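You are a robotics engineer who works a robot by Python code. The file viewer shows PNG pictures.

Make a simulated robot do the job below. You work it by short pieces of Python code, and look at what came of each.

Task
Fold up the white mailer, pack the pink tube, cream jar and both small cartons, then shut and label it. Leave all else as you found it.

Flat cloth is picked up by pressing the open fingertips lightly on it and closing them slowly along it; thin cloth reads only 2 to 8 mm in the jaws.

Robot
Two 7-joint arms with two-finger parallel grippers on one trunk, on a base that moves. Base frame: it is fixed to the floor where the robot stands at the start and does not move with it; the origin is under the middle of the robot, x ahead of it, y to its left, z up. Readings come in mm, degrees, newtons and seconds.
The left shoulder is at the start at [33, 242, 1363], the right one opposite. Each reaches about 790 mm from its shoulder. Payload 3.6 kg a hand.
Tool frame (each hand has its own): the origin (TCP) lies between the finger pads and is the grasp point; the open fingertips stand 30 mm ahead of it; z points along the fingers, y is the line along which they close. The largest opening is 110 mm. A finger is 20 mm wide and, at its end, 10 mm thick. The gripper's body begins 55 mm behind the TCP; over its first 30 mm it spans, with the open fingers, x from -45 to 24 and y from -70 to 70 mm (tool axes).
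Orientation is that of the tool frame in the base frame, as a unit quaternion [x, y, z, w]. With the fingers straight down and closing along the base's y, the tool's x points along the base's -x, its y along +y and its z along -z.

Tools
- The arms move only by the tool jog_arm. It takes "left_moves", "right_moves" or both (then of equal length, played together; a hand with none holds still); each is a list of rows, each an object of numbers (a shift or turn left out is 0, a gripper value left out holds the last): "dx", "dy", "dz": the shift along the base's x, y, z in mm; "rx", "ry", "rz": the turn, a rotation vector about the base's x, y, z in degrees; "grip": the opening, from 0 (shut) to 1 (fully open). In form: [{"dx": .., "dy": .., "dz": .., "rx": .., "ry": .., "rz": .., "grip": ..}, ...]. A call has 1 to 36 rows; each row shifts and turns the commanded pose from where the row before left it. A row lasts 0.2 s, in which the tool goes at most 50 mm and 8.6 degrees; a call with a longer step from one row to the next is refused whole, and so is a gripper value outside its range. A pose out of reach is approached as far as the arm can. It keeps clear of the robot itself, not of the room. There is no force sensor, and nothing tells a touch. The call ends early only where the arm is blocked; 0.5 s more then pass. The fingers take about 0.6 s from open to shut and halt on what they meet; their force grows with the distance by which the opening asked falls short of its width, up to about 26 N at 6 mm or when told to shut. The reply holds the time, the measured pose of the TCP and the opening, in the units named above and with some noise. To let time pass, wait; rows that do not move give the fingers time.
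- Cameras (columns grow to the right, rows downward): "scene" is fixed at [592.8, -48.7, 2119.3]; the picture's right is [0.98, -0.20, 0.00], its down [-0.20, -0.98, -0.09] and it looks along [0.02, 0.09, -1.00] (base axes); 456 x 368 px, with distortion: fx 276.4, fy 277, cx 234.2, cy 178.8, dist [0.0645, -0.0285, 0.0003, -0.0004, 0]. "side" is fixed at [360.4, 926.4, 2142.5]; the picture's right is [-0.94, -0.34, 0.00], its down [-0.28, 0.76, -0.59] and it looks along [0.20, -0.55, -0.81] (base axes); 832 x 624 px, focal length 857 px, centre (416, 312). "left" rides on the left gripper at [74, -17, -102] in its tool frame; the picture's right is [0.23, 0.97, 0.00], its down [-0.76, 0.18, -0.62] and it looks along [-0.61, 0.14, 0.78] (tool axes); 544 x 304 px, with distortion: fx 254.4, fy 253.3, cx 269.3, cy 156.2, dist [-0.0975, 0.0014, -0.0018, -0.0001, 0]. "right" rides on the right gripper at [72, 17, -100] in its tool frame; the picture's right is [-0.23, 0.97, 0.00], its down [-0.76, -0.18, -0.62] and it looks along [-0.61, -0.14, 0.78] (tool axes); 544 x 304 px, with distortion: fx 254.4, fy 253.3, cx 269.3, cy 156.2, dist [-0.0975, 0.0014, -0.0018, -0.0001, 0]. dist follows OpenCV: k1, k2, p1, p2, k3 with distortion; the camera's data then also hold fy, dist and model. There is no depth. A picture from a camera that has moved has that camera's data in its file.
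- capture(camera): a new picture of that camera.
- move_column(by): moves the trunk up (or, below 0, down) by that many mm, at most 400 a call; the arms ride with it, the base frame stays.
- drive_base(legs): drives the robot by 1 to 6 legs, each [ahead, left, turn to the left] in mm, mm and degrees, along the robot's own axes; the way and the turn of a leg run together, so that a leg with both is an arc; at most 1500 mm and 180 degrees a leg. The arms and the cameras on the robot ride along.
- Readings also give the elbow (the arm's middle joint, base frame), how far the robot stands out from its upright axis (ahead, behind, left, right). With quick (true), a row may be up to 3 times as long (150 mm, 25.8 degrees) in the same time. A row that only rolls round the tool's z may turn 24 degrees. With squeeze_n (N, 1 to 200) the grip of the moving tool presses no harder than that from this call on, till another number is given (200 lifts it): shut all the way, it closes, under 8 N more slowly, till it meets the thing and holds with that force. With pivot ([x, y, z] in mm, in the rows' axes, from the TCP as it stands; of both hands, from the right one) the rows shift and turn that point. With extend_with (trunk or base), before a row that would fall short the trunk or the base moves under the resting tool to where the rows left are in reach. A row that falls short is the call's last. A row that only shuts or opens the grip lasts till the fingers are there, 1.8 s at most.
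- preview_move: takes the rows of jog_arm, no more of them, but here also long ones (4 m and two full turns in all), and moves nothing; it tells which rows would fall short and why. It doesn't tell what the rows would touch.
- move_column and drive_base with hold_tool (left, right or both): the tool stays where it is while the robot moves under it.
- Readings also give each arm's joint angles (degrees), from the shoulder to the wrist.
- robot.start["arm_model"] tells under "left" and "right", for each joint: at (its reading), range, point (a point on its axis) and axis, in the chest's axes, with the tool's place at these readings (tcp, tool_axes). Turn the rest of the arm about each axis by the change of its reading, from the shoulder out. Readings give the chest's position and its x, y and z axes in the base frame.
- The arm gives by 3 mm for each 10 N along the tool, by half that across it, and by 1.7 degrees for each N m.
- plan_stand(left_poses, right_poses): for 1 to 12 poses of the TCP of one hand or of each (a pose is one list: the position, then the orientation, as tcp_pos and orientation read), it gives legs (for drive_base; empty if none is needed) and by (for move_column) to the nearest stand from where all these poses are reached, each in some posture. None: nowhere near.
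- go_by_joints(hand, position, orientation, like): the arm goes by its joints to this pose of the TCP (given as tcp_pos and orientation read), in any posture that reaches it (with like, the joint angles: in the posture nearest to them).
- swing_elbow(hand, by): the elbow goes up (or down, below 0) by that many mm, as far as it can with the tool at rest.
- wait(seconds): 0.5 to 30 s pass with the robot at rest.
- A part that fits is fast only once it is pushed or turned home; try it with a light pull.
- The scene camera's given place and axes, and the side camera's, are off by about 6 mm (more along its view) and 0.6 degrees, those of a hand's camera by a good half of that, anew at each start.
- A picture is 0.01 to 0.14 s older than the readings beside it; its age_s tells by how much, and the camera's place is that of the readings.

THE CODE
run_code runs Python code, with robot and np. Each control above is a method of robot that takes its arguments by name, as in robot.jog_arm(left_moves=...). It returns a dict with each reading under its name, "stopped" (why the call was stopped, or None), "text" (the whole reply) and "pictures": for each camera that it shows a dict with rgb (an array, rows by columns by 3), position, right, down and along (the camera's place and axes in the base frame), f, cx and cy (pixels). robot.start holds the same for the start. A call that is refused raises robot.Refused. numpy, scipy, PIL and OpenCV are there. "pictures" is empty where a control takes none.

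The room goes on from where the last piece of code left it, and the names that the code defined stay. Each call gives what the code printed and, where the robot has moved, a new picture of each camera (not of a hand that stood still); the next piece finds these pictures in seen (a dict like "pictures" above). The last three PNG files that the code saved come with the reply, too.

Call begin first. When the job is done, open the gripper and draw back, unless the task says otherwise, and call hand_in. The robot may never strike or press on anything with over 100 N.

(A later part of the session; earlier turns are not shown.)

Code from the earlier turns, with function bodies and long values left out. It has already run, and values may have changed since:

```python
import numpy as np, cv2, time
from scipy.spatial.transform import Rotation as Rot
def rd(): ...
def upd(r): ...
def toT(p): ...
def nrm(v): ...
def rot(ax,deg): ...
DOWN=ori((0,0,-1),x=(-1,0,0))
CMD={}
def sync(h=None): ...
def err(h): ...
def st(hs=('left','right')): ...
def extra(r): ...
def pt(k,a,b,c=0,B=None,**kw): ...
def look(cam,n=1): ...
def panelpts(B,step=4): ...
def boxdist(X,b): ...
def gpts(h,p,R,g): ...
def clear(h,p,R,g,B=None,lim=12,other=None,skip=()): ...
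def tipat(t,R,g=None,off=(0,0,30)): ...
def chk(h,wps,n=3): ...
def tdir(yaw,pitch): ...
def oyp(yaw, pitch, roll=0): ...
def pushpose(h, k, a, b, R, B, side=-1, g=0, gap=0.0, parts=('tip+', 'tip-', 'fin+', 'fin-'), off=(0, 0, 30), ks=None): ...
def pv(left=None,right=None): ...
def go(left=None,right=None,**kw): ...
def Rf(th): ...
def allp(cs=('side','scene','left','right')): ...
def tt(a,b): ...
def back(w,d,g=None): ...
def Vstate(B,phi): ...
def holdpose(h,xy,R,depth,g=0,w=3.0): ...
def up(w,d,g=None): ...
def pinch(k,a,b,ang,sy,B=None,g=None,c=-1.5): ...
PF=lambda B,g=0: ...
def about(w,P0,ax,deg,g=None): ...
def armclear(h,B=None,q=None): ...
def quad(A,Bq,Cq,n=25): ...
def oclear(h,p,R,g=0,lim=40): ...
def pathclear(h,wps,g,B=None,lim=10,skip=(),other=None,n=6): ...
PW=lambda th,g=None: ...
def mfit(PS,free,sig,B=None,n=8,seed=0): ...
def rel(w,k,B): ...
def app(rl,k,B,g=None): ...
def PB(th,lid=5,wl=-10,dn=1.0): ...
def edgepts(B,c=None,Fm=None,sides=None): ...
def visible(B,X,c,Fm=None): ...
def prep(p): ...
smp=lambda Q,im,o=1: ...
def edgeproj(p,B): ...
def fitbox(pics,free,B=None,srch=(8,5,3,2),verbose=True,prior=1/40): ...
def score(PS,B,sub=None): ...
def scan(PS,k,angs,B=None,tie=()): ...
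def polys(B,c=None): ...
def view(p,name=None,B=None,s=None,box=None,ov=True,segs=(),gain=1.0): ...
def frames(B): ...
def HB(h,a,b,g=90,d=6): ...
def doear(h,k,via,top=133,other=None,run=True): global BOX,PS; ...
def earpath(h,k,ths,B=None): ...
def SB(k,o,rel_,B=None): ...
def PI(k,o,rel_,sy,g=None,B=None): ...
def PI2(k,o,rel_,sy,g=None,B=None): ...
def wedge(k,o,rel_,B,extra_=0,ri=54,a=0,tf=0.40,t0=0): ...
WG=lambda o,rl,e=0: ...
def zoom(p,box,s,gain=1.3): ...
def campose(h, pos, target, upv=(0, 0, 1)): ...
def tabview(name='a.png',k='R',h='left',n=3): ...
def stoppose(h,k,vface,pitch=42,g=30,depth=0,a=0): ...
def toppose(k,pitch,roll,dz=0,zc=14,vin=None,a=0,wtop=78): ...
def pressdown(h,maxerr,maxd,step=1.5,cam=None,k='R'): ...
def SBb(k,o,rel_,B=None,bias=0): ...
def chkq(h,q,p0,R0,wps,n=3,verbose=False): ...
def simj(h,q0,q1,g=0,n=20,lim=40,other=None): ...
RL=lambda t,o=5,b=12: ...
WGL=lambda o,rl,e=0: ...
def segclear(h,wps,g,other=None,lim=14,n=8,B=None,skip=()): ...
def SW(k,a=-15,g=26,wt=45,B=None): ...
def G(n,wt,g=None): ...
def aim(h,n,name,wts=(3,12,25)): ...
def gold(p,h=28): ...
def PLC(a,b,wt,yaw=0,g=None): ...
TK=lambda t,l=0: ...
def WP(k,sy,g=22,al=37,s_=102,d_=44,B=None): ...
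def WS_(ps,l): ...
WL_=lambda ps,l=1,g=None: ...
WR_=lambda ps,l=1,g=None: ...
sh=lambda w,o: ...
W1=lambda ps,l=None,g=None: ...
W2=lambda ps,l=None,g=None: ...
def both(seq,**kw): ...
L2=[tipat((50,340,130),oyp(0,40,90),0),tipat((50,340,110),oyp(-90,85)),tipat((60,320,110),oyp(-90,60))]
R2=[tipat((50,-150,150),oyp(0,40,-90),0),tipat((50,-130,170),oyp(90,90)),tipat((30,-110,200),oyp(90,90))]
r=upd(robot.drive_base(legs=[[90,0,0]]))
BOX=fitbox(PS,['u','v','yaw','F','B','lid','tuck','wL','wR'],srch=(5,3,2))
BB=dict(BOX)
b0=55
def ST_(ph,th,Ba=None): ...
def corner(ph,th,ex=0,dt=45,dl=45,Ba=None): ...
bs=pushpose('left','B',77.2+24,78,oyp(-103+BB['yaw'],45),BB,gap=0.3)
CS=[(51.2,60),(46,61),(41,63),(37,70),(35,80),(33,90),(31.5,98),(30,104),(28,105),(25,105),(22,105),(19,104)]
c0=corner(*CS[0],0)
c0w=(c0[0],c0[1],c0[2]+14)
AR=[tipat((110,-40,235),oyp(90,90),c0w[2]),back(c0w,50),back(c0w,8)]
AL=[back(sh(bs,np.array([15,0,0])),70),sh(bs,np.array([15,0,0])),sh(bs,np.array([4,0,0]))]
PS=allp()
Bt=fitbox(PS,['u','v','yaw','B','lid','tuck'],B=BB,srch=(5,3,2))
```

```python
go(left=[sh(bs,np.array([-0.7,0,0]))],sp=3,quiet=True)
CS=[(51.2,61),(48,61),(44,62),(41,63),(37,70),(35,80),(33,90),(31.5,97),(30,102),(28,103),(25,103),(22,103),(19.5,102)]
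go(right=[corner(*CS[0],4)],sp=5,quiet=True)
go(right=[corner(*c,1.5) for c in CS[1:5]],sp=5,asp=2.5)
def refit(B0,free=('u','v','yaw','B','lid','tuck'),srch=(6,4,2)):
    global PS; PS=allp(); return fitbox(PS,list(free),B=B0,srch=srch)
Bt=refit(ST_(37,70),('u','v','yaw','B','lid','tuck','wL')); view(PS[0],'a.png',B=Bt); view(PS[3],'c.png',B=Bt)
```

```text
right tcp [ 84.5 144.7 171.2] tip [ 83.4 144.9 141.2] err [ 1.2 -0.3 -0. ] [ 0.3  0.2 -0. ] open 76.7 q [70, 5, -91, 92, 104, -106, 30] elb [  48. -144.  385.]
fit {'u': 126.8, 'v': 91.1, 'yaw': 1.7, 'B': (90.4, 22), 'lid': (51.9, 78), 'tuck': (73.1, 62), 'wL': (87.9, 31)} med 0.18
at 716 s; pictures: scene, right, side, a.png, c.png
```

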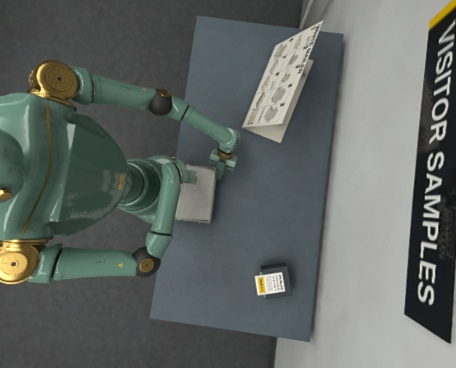

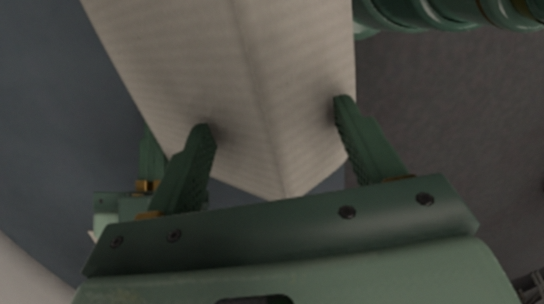

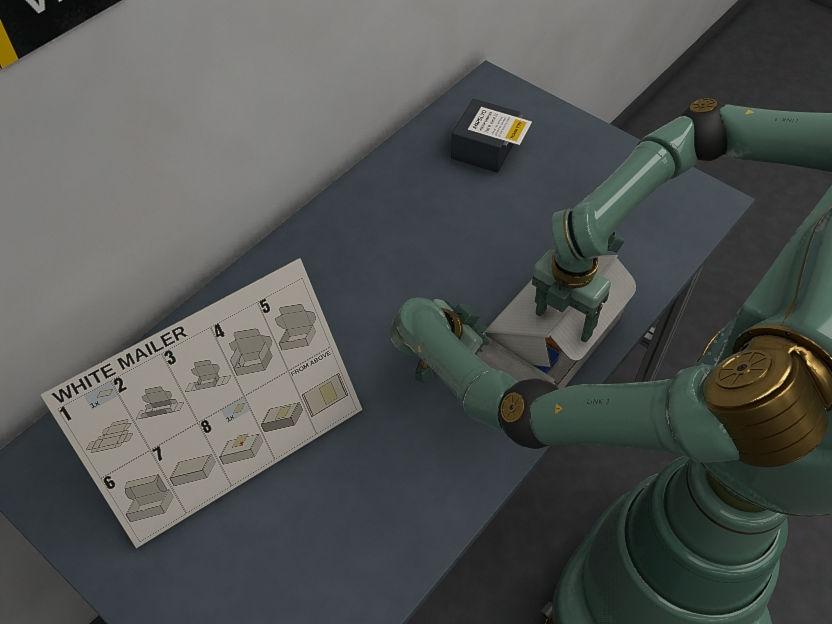

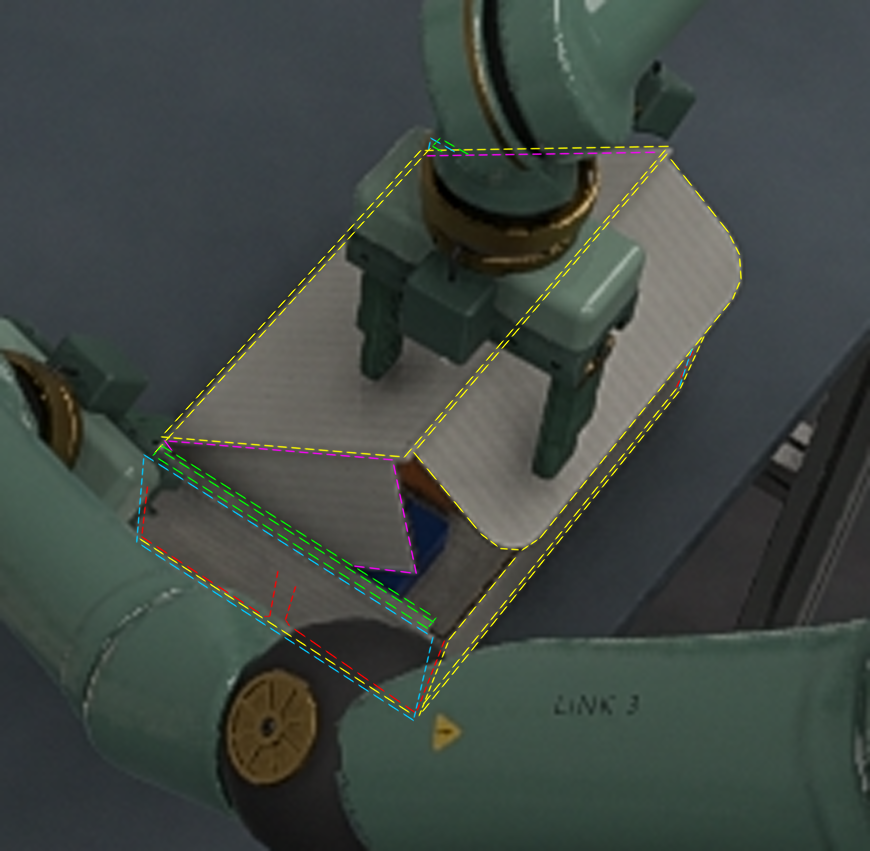

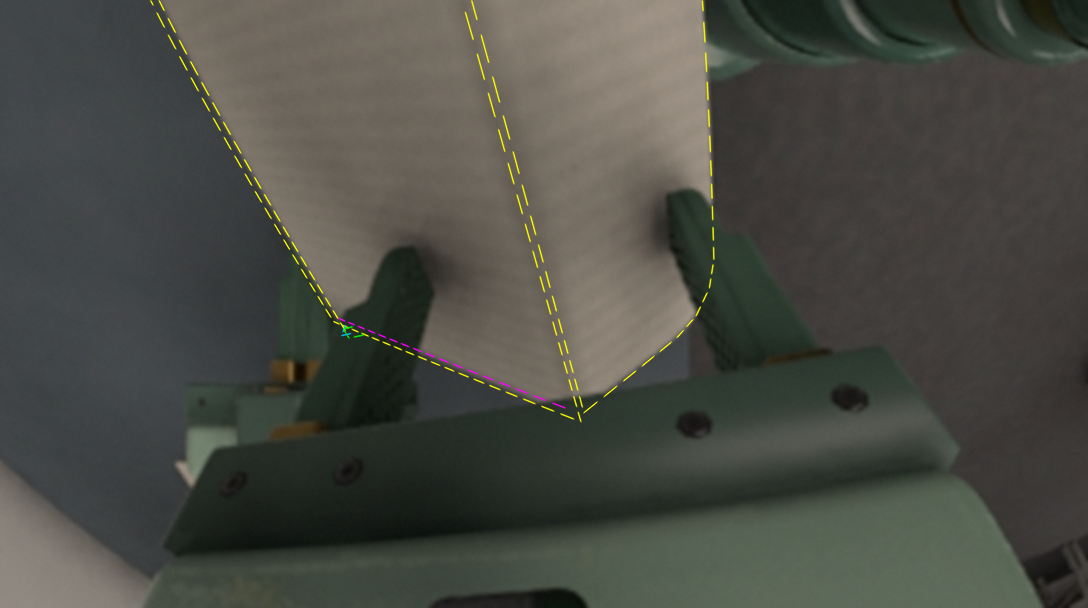

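```python
go(right=[corner(*c,1.5) for c in CS[5:10]],sp=4,asp=2.5)
Bt=refit(dict(ST_(28,103),yaw=1.7,wL=88,wR=88),('u','v','yaw','B','lid','tuck','F')); view(PS[0],'a.png',B=Bt); view(PS[3],'c.png',B=Bt,gain=1.2)
def gapF(B): return [(pt('tuck',369.8,b,-3,B=B)-pt('F',-149.4,b,0,B=B))[[0,2]].round(1) for b in (-80,80)]
print(gapF(Bt)); st()
```

```text
right tcp [ 72.4 145.1 141.5] tip [ 84.2 145.5 113.9] err [ 0.3  0.4 -0.8] [ 0.2  0.2 -0.1] open 60.3 q [67, 5, -102, 104, 74, -108, 49] elb [  43. -137.  363.]
fit {'u': 128.4, 'v': 91.4, 'yaw': 1.4, 'B': (90.8, 28), 'lid': (61.3, 108), 'tuck': (101.9, 27), 'F': (86.5, 56)} med 0.33
[array([3.2, 6.9]), array([3.2, 6.9])]
left tcp [218.6 193.2  48.8] tip [214.5 172.5  27.5] err [0.7 1.1 2.1] [ 0.1 -0.2  0.1] open 0.0 q [47, 14, -52, 41, 116, -85, -74] elb [-14. 390. 300.]
right tcp [ 72.4 145.1 141.5] tip [ 84.2 145.5 113.9] err [ 0.3  0.4 -0.8] [ 0.2  0.2 -0.1] open 60.3 q [67, 5, -102, 104, 74, -108, 49] elb [  43. -137.  363.]
at 719 s; pictures: scene, right, side, a.png, c.png
```

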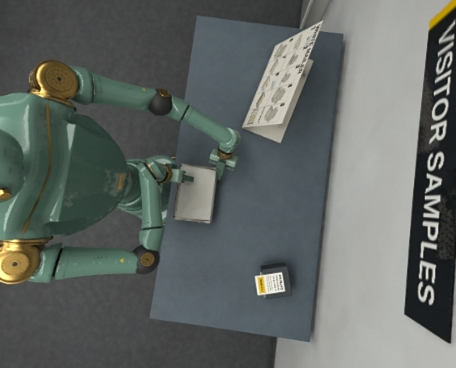

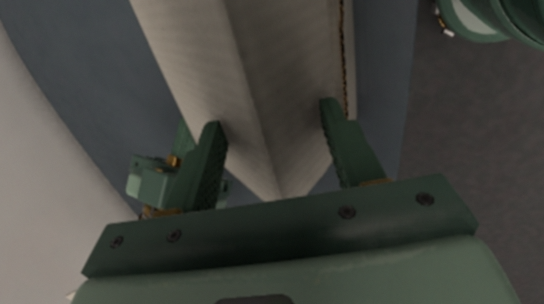

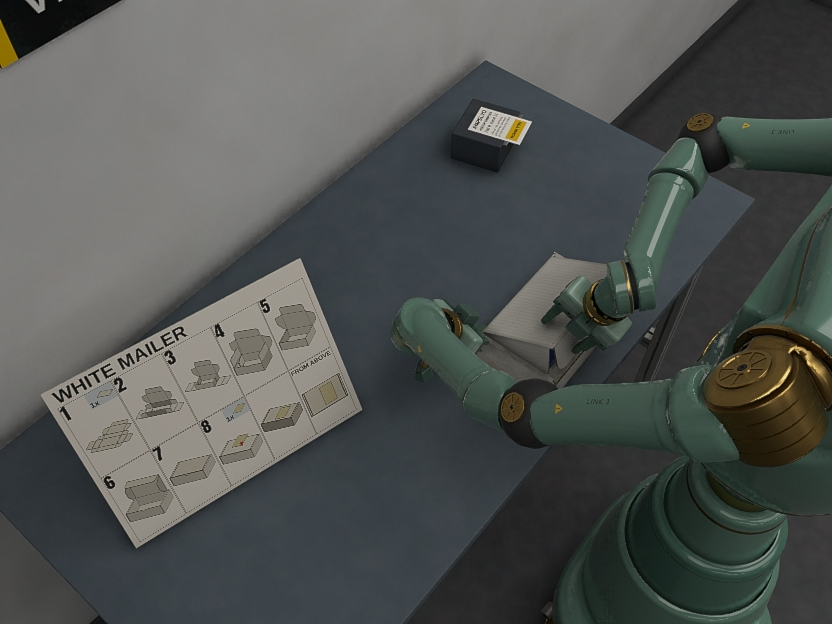

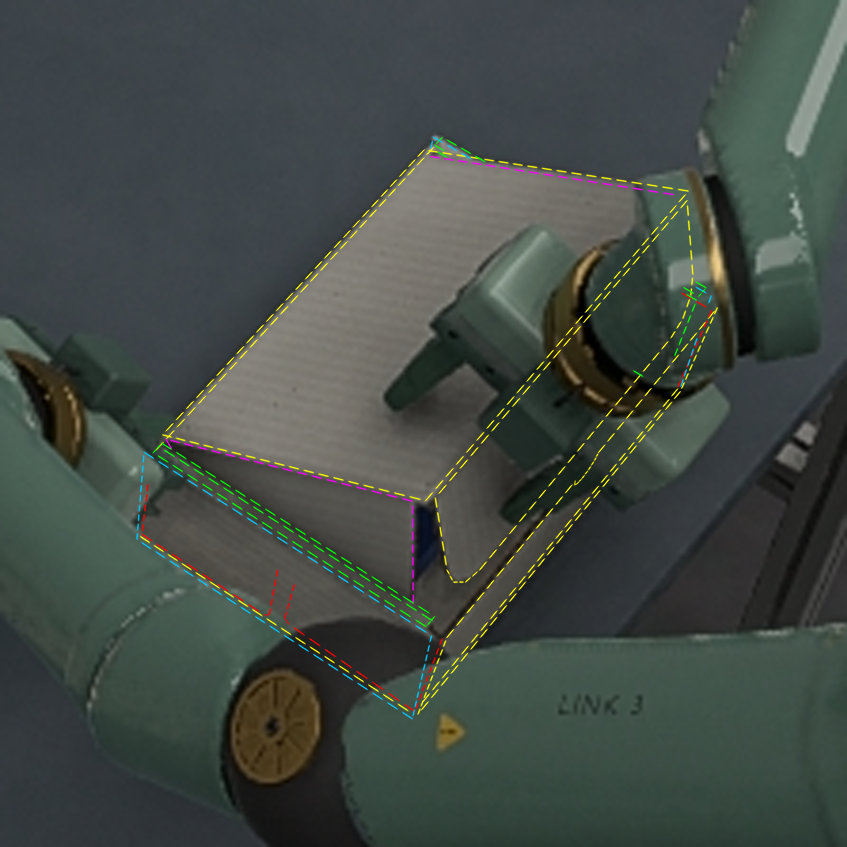

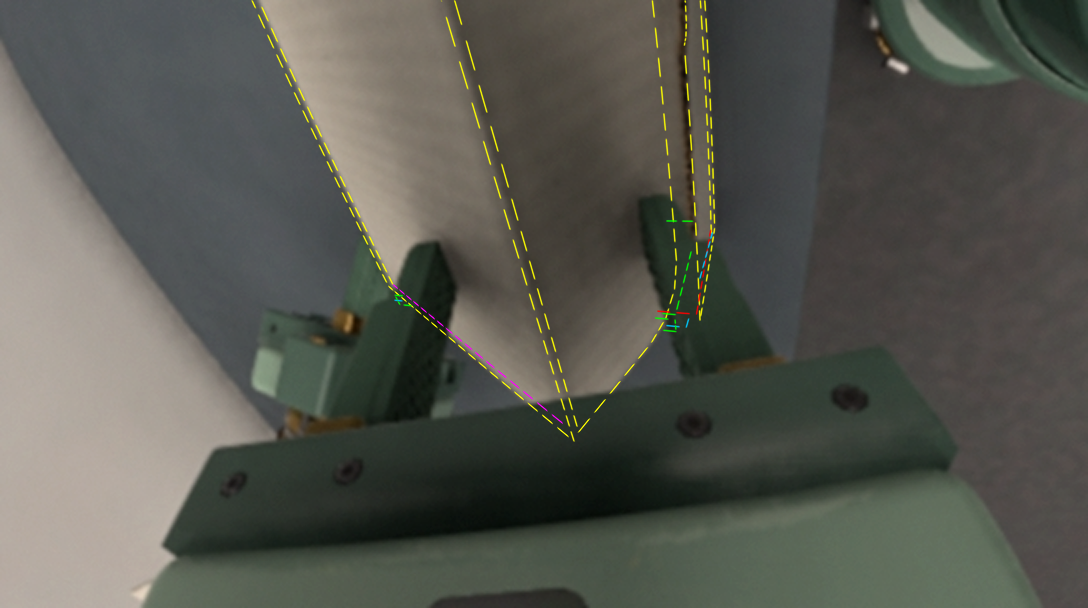

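```python
go(right=[corner(28,106,1.5)],sp=3,asp=2)
Bt=refit(dict(Bt,tuck=105),('u','v','yaw','B','lid','tuck','F')); print(gapF(Bt))
p=look('right',5); view(p,'a.png',B=Bt,box=(290,0,390,130),ov=False,gain=2.0); view(p,'b.png',B=Bt,box=(290,0,390,130),gain=2.0)
```

```text
right tcp [ 72.4 144.7 142. ] tip [ 85.1 145.  114.8] err [-0.1 -0.   0.3] [ 0.   0.1 -0.1] open 58.8 q [67, 4, -103, 104, 72, -108, 50] elb [  42. -141.  362.]
fit {'u': 129.2, 'v': 91.6, 'yaw': 1.5, 'B': (90.9, 18), 'lid': (60.5, 102), 'tuck': (103.6, 17), 'F': (87.9, 46)} med 0.32
[array([3.2, 7.8]), array([3.2, 7.8])]
at 721 s; pictures: scene, side, a.png, b.png
```

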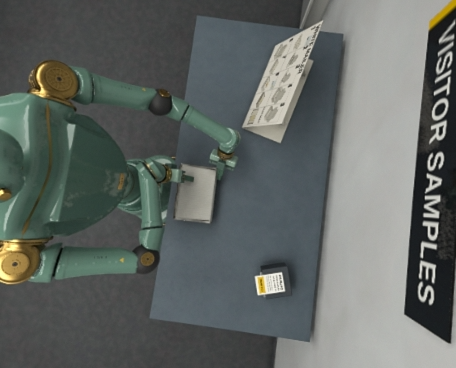

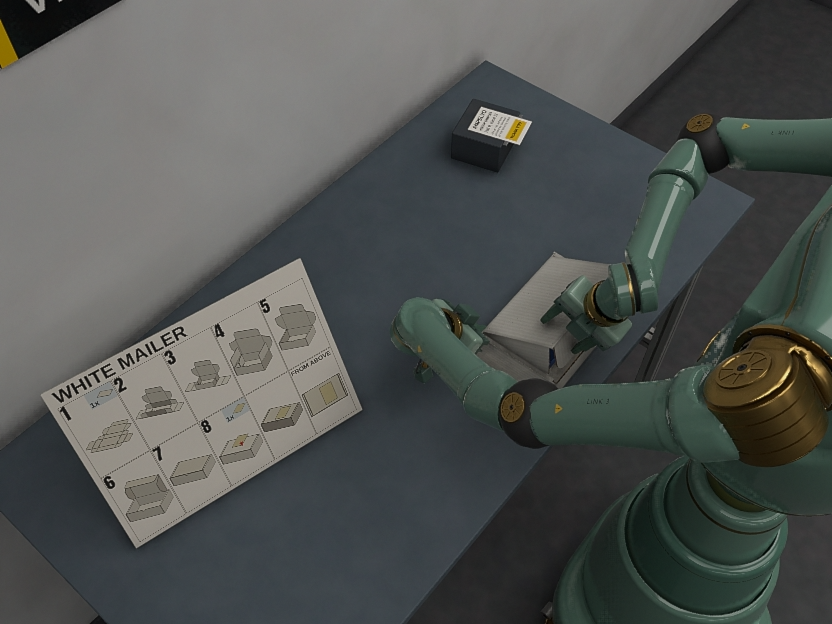

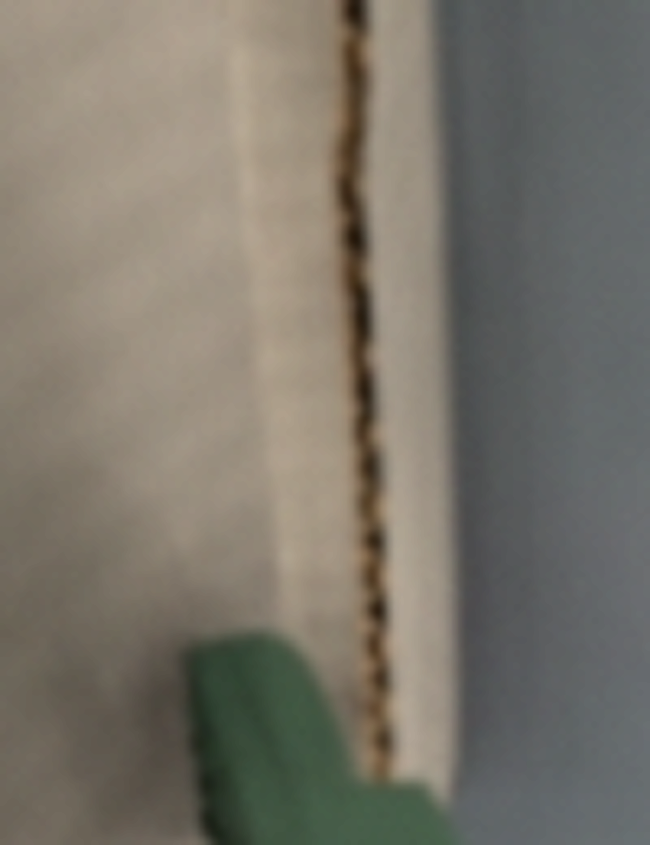

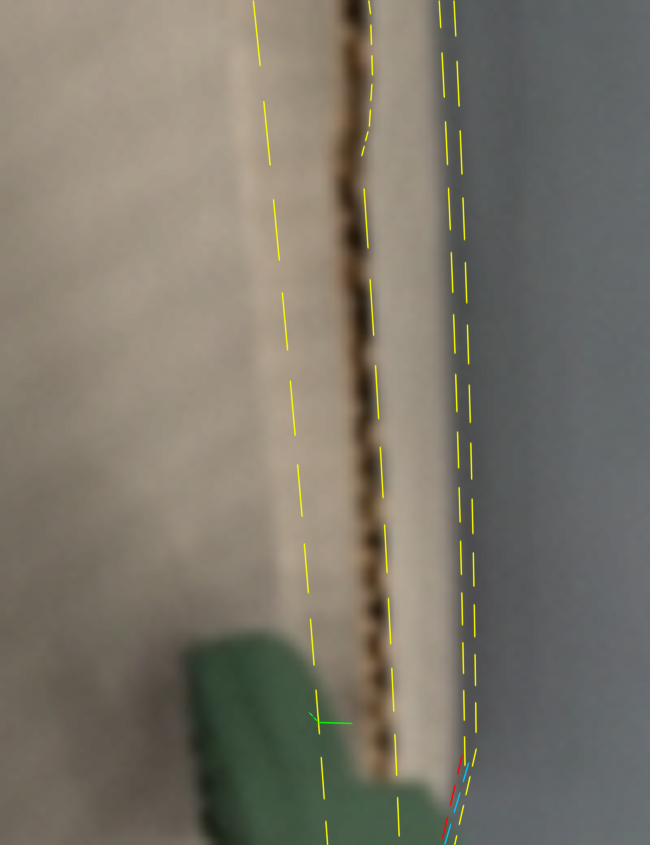

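```python
go(right=[corner(26,106,1.5),corner(24,106,1.5),corner(22,105,1.5)],sp=3,asp=2)
p=look('right',3); view(p,'a.png',box=(290,0,390,130),ov=False,gain=2.0)
if abs(err('right')[0][2])<2.5: go(right=[corner(20,103,1.5)],sp=3,asp=2)
Bt=refit(dict(Bt,lid=Bt['lid']+8,tuck=101),('u','v','yaw','B','lid','tuck','F')); print(gapF(Bt)); view(PS[0],'b.png',B=Bt); view(PS[3],'c.png',B=Bt,gain=1.3,ov=False)
```

```text
right tcp [ 67.3 144.8 127.8] tip [ 82.6 145.3 102. ] err [ 1.1  0.3 -0.1] [ 0.2 -0.2  0. ] open 58.9 q [65, 3, -107, 105, 65, -111, 55] elb [  38. -133.  349.]
right tcp [ 65.4 144.2 123.6] tip [ 81.  144.8  98. ] err [ 1.3 -0.3  0.1] [ 0.3 -0.   0.1] open 63.3 q [64, 3, -108, 105, 64, -111, 56] elb [  33. -134.  346.]
fit {'u': 129.6, 'v': 91.4, 'yaw': 1.7, 'B': (91.2, 27), 'lid': (68.6, 119), 'tuck': (101.2, 28), 'F': (86.6, 35)} med 0.39
[array([  2.3, -13.8]), array([  2.3, -13.8])]
at 723 s; pictures: scene, right, side, a.png, b.png, c.png
```

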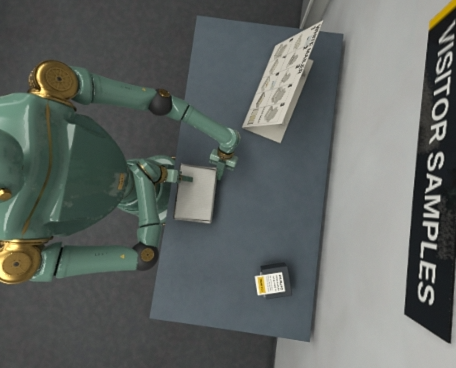

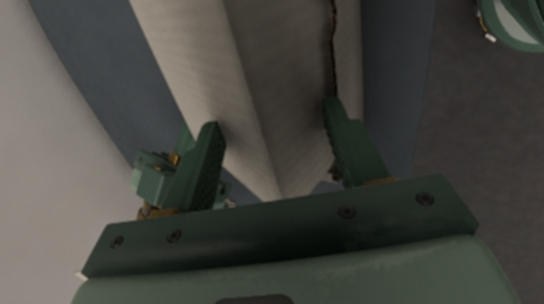

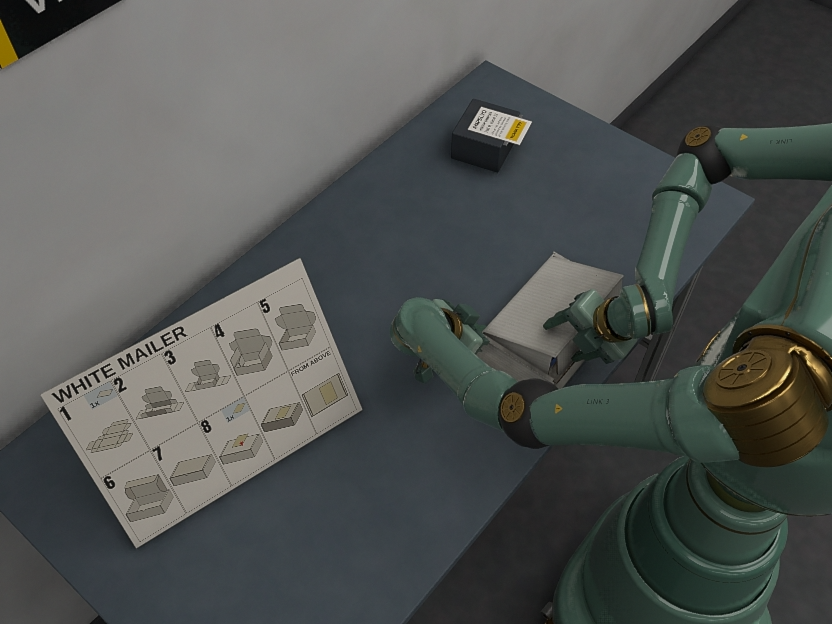

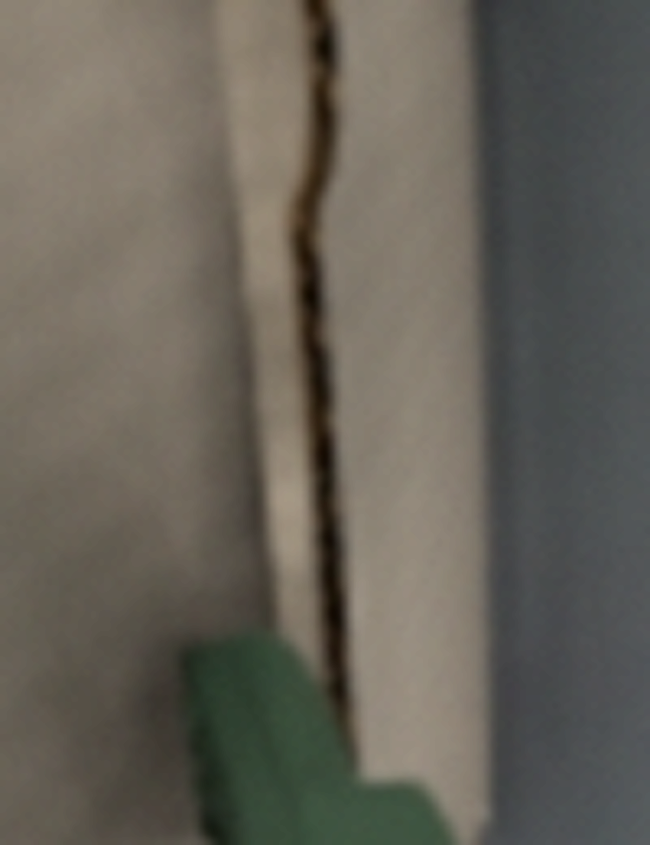

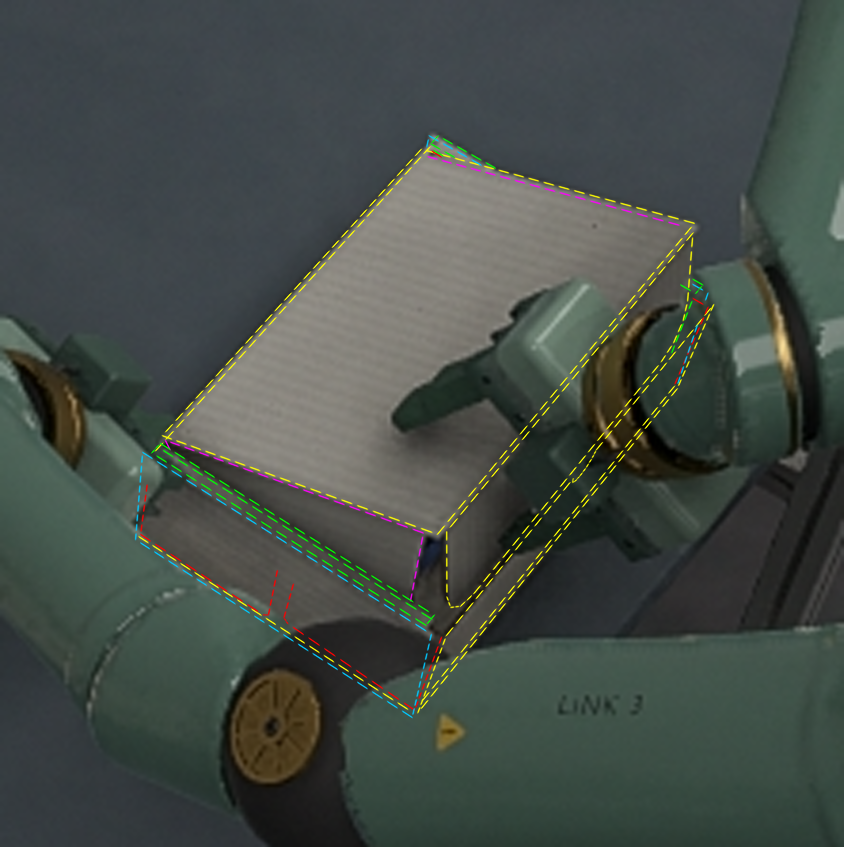

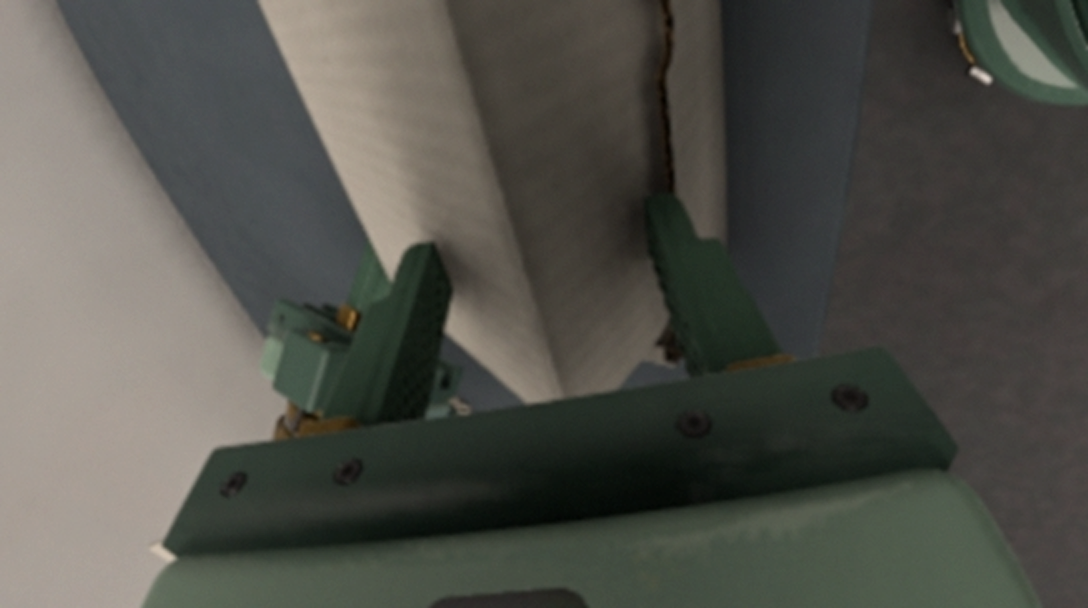

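```python
w=corner(20,103,1.5); Rw=w[1]; g0=w[2]
Pup=w[0]+Rw.apply([0,-g0/2,30]); print(Pup)
def upfin(P,pitch,g):
    R=rot('w',BB['yaw'])*rot('v',pitch-90)*oyp(90,90); return (P-R.apply([0,-g/2,30]),R,g)
print((upfin(Pup,58.5,g0)[1].inv()*Rw).magnitude()*57.3)
go(right=[upfin(Pup,66,66),upfin(Pup,78,76),upfin(Pup,90,88)],sp=6,asp=3)
Bt=refit(dict(Bt,tuck=98),('u','v','yaw','B','lid','F')); view(PS[3],'a.png',B=Bt,gain=1.3,ov=False)
Bc=dict(Bt); ph0=180-Bc['B']-Bc['lid']; print(ph0)
LP=lambda ph: pt('lid',301.4-45,b0,-3,B=dict(Bc,lid=180-Bc['B']-ph))
print(LP(ph0),LP(0))
go(right=[upfin(LP(ph),90,88) for ph in (17,14,11,8,5)],sp=4)
Bt=refit(dict(Bt,lid=180-Bc['B']-5,tuck=92),('u','v','yaw','B','lid','F')); view(PS[0],'b.png',B=Bt); view(PS[3],'c.png',B=Bt,gain=1.3,ov=False)
```

```text
[105.2 145.5 113.5]
1.4247129799371522e-14
right tcp [ 63.  144.5 142.8] tip [ 63.2 144.6 112.8] err [ 1.8  0.  -0.7] [ 0.3 -0.4 -0. ] open 88.7 q [67, 6, -95, 95, 96, -103, 33] elb [  48. -145.  367.]
fit {'u': 126.5, 'v': 91.4, 'yaw': 2.1, 'B': (89.9, 28), 'lid': (69.4, 95), 'F': (86.9, 53)} med 0.33
20.68642245813507
[103.7 145.6 113.9] [ 96.4 145.3  76.8]
right tcp [ 54.8 143.3 115.7] tip [ 54.9 143.3  85.7] err [ 1.9 -0.9 -0.3] [ 0.  -0.2  0.1] open 88.5 q [64, 5, -96, 93, 92, -101, 32] elb [  37. -144.  350.]
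fit {'u': 125.3, 'v': 92.1, 'yaw': 2.5, 'B': (91.0, 28), 'lid': (83.9, 115), 'F': (85.8, 44)} med 0.38
at 728 s; pictures: scene, right, side, a.png, b.png, c.png
```

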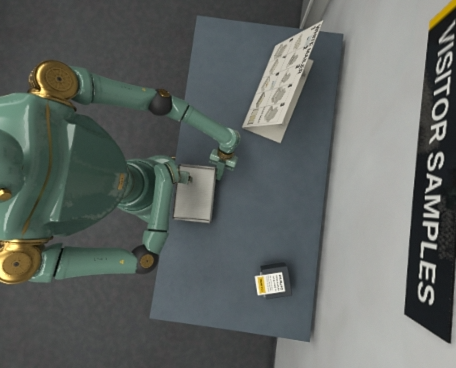

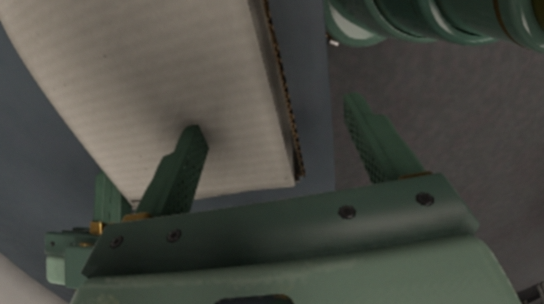

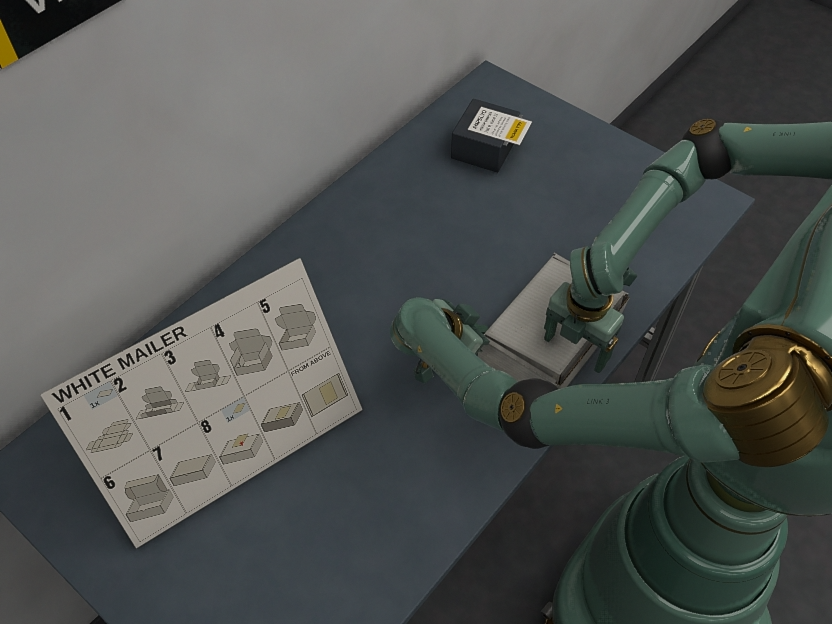

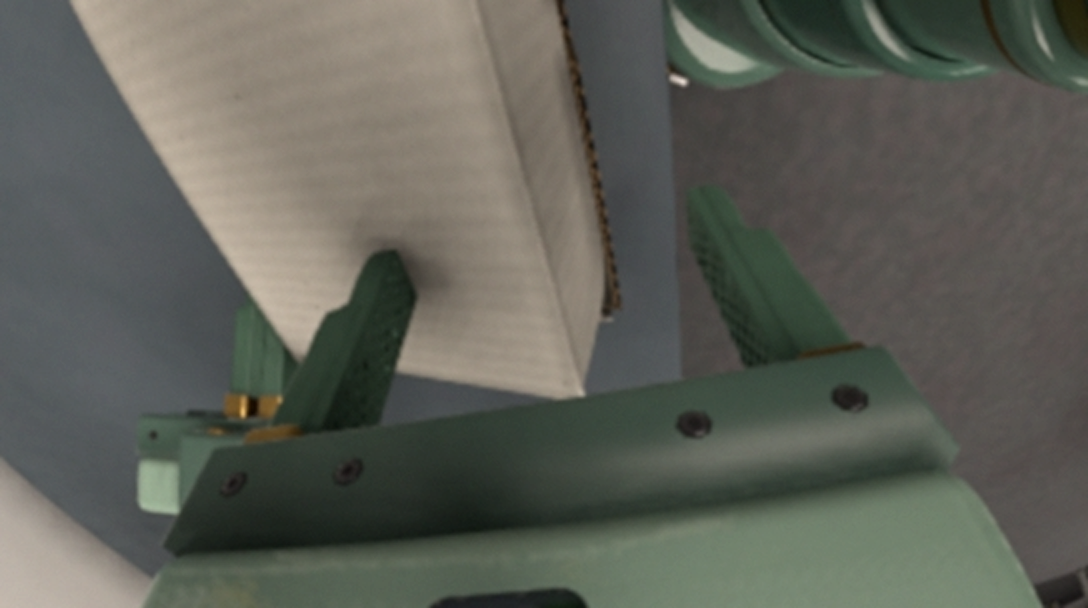

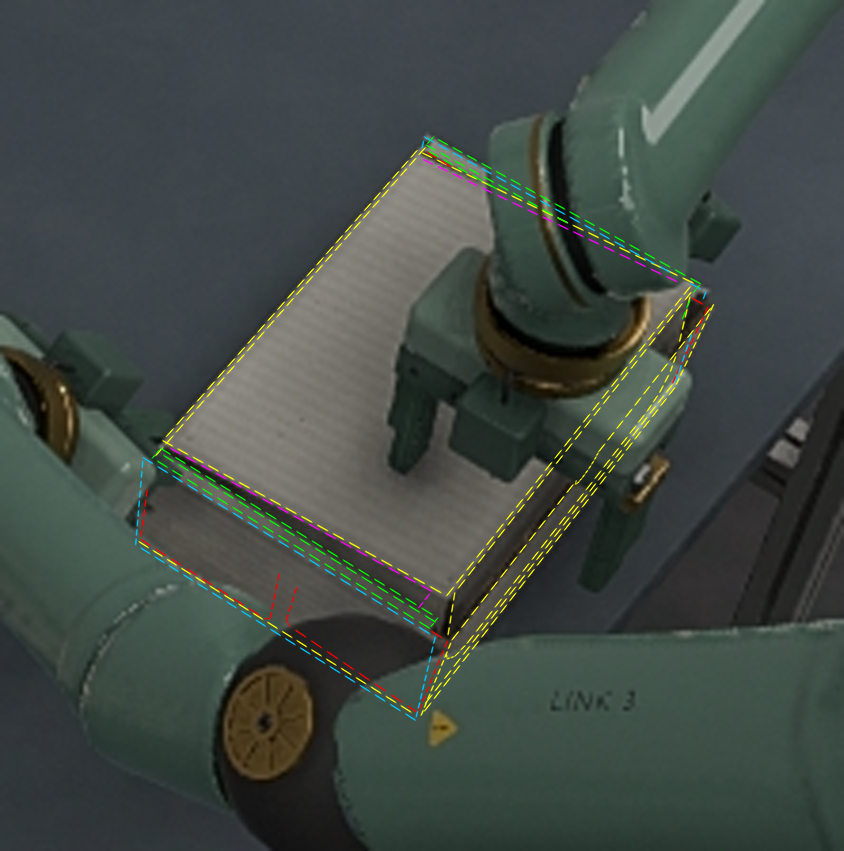

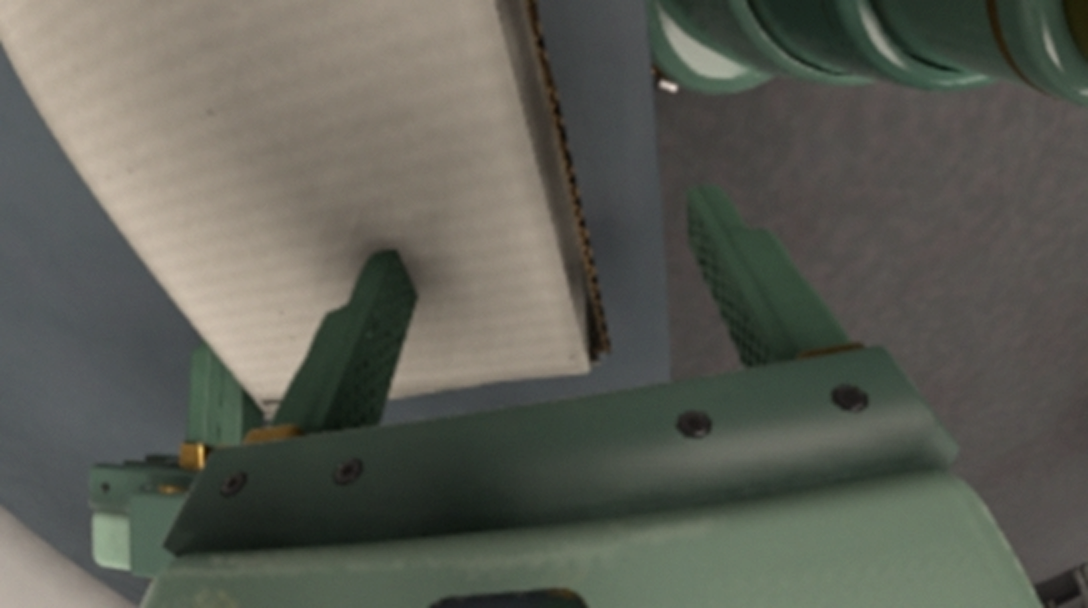

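```python
pressdown('right',3.0,13.6,1.5)
Bt=refit(dict(Bt,lid=180-Bt['B']+.5,tuck=88),('u','v','yaw','B','lid','F'));
p0,R=CMD['right']; go(right=[(p0+[0,0,12],R),(p0+[0,0,50],R)],sp=6)
go(left=[sh(bs,np.array([15,0,0])),back(sh(bs,np.array([10,0,0])),80)],sp=12)
r=upd(robot.wait(seconds=1))
Bt=refit(Bt,('u','v','yaw','B','lid','F')); view(PS[0],'a.png',B=Bt,ov=False); view(PS[2],'b.png',B=Bt,gain=1.3); view(PS[3],'c.png',B=Bt,gain=1.2,ov=False)
```

```text
1 meas [ 53.5 143.8 113.3] err [ 0.5 -0.4 -1.2]
2 meas [ 53.8 144.6 113.6] err [0.9 0.4 0.6]
3 meas [ 53.  144.3 110.5] err [ 0.   0.1 -1. ]
4 meas [ 53.5 144.6 110.6] err [0.5 0.4 0.6]
5 meas [ 53.5 144.2 108.2] err [ 0.5 -0.1 -0.3]
6 meas [ 54.5 144.3 107.3] err [1.5 0.1 0.3]
7 meas [ 54.2 144.3 105.9] err [1.3 0.1 0.4]
8 meas [ 53.9 144.7 103.2] err [ 0.9  0.5 -0.8]
9 meas [ 54.7 143.6 103.3] err [ 1.8 -0.7  0.8]
fit {'u': 125.2, 'v': 91.6, 'yaw': 2.4, 'B': (91.0, 28), 'lid': (91.3, 114), 'F': (86.1, 44)} med 0.38
right tcp [ 56.2 144.4 150.2] tip [ 56.2 144.5 120.2] err [ 3.3  0.2 -2.3] [ 0.2  0.  -0. ] open 88.3 q [69, 6, -95, 97, 98, -104, 35] elb [  49. -144.  373.]
left tcp [241.2 249.2 105.2] tip [236.9 228.5  83.9] err [1.2 1.6 1.9] [ 0.3 -0.1 -0.2] open 0.0 q [52, 21, -52, 45, 124, -94, -69] elb [ -6. 432. 324.]
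fit {'u': 125.1, 'v': 92.5, 'yaw': 2.4, 'B': (90.9, 54), 'lid': (91.3, 158), 'F': (91.7, 28)} med 0.4
at 738 s; pictures: scene, right, left, side, a.png, b.png, c.png
```

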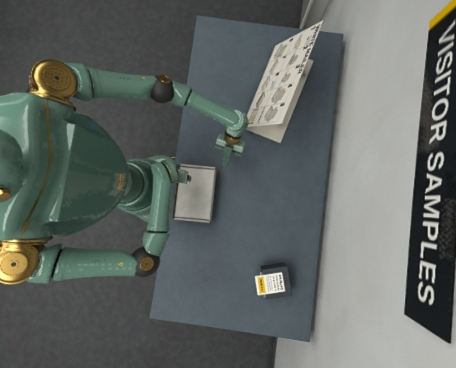

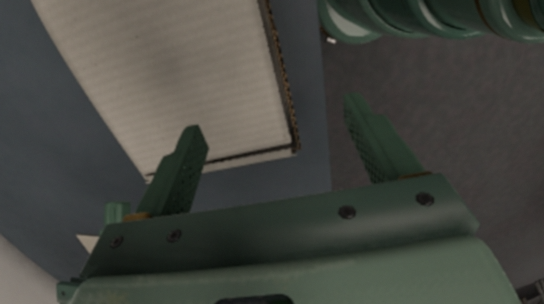

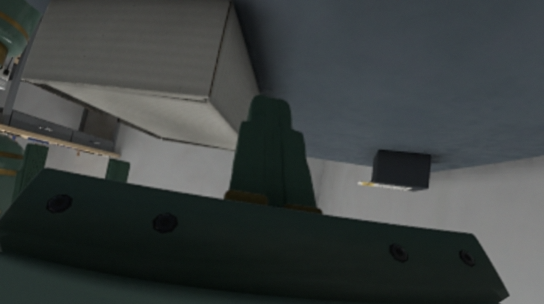

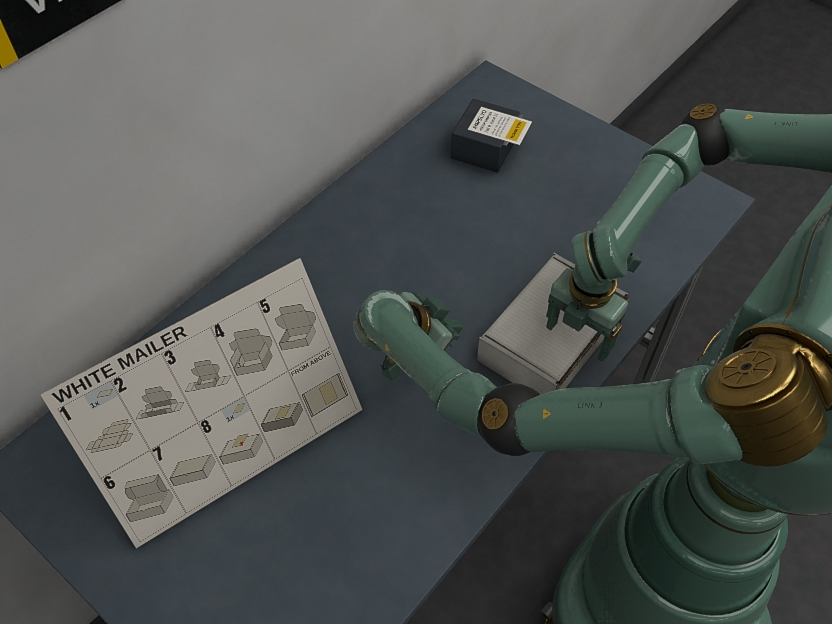

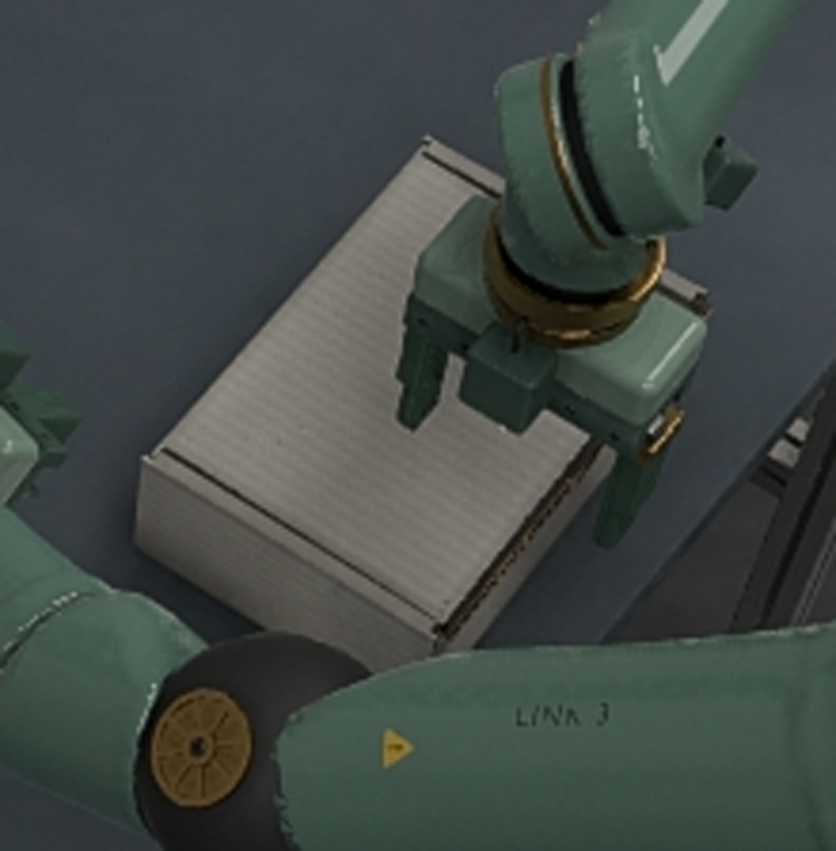

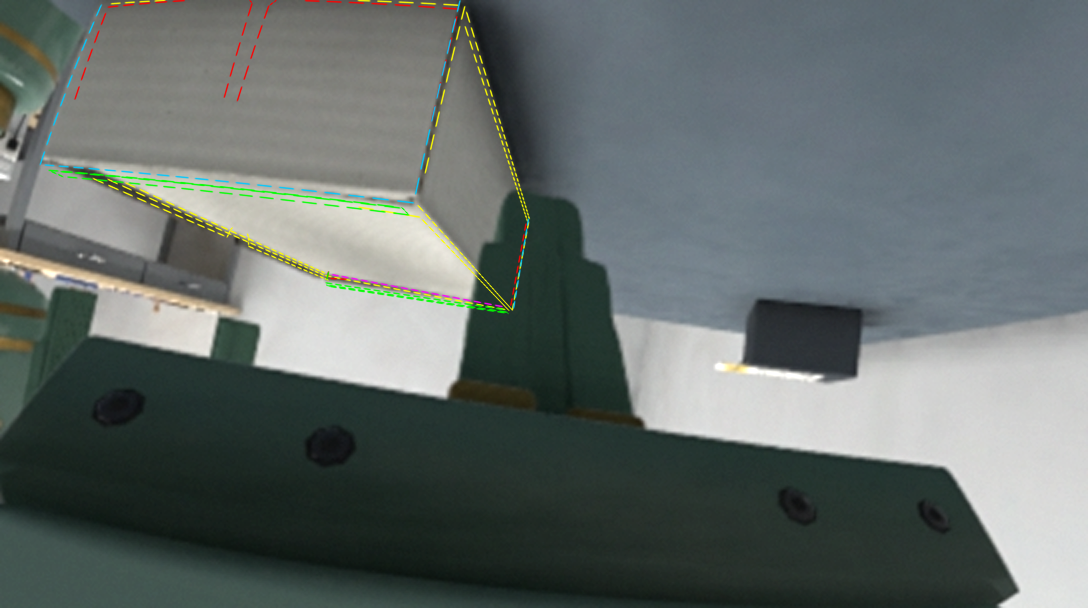

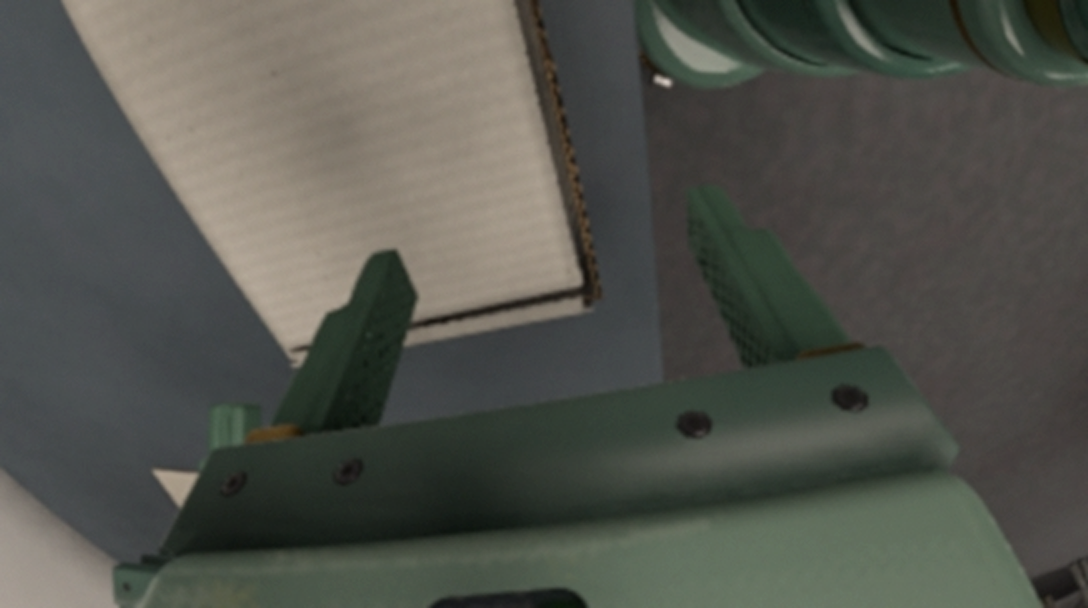

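```python
BOX=dict(Bt,F=86.1,wL=88,wR=88,tuck=87)
go(right=[tipat((50,60,140),oyp(90,90),40),tipat((60,-130,140),DOWN,40)],quiet=True)
WLp=[tipat((190,300,130),oyp(-90,65),100),tipat((170,400,130),oyp(-30,75)),tipat((240,475,118),oyp(-14,60)),tipat((278,468,98),oyp(-14,60))]
print(pathclear('left',WLp,100,lim=35)); go(left=WLp,sp=20)
p=look('left',8); view(p,'a.png',ov=False,gain=1.1)
```

```text
[(32.7, 'tip-', 'oL'), (32.7, 'tip-', 'rL')]
left tcp [264.  472.6 125.3] tip [278.4 468.9  99.2] err [0.6 1.  1.3] [-0.   0.4 -0.1] open 99.6 q [44, 53, -55, 81, 75, -58, 25] elb [-96. 573. 357.]
at 747 s; pictures: scene, right, left, side, a.png
```

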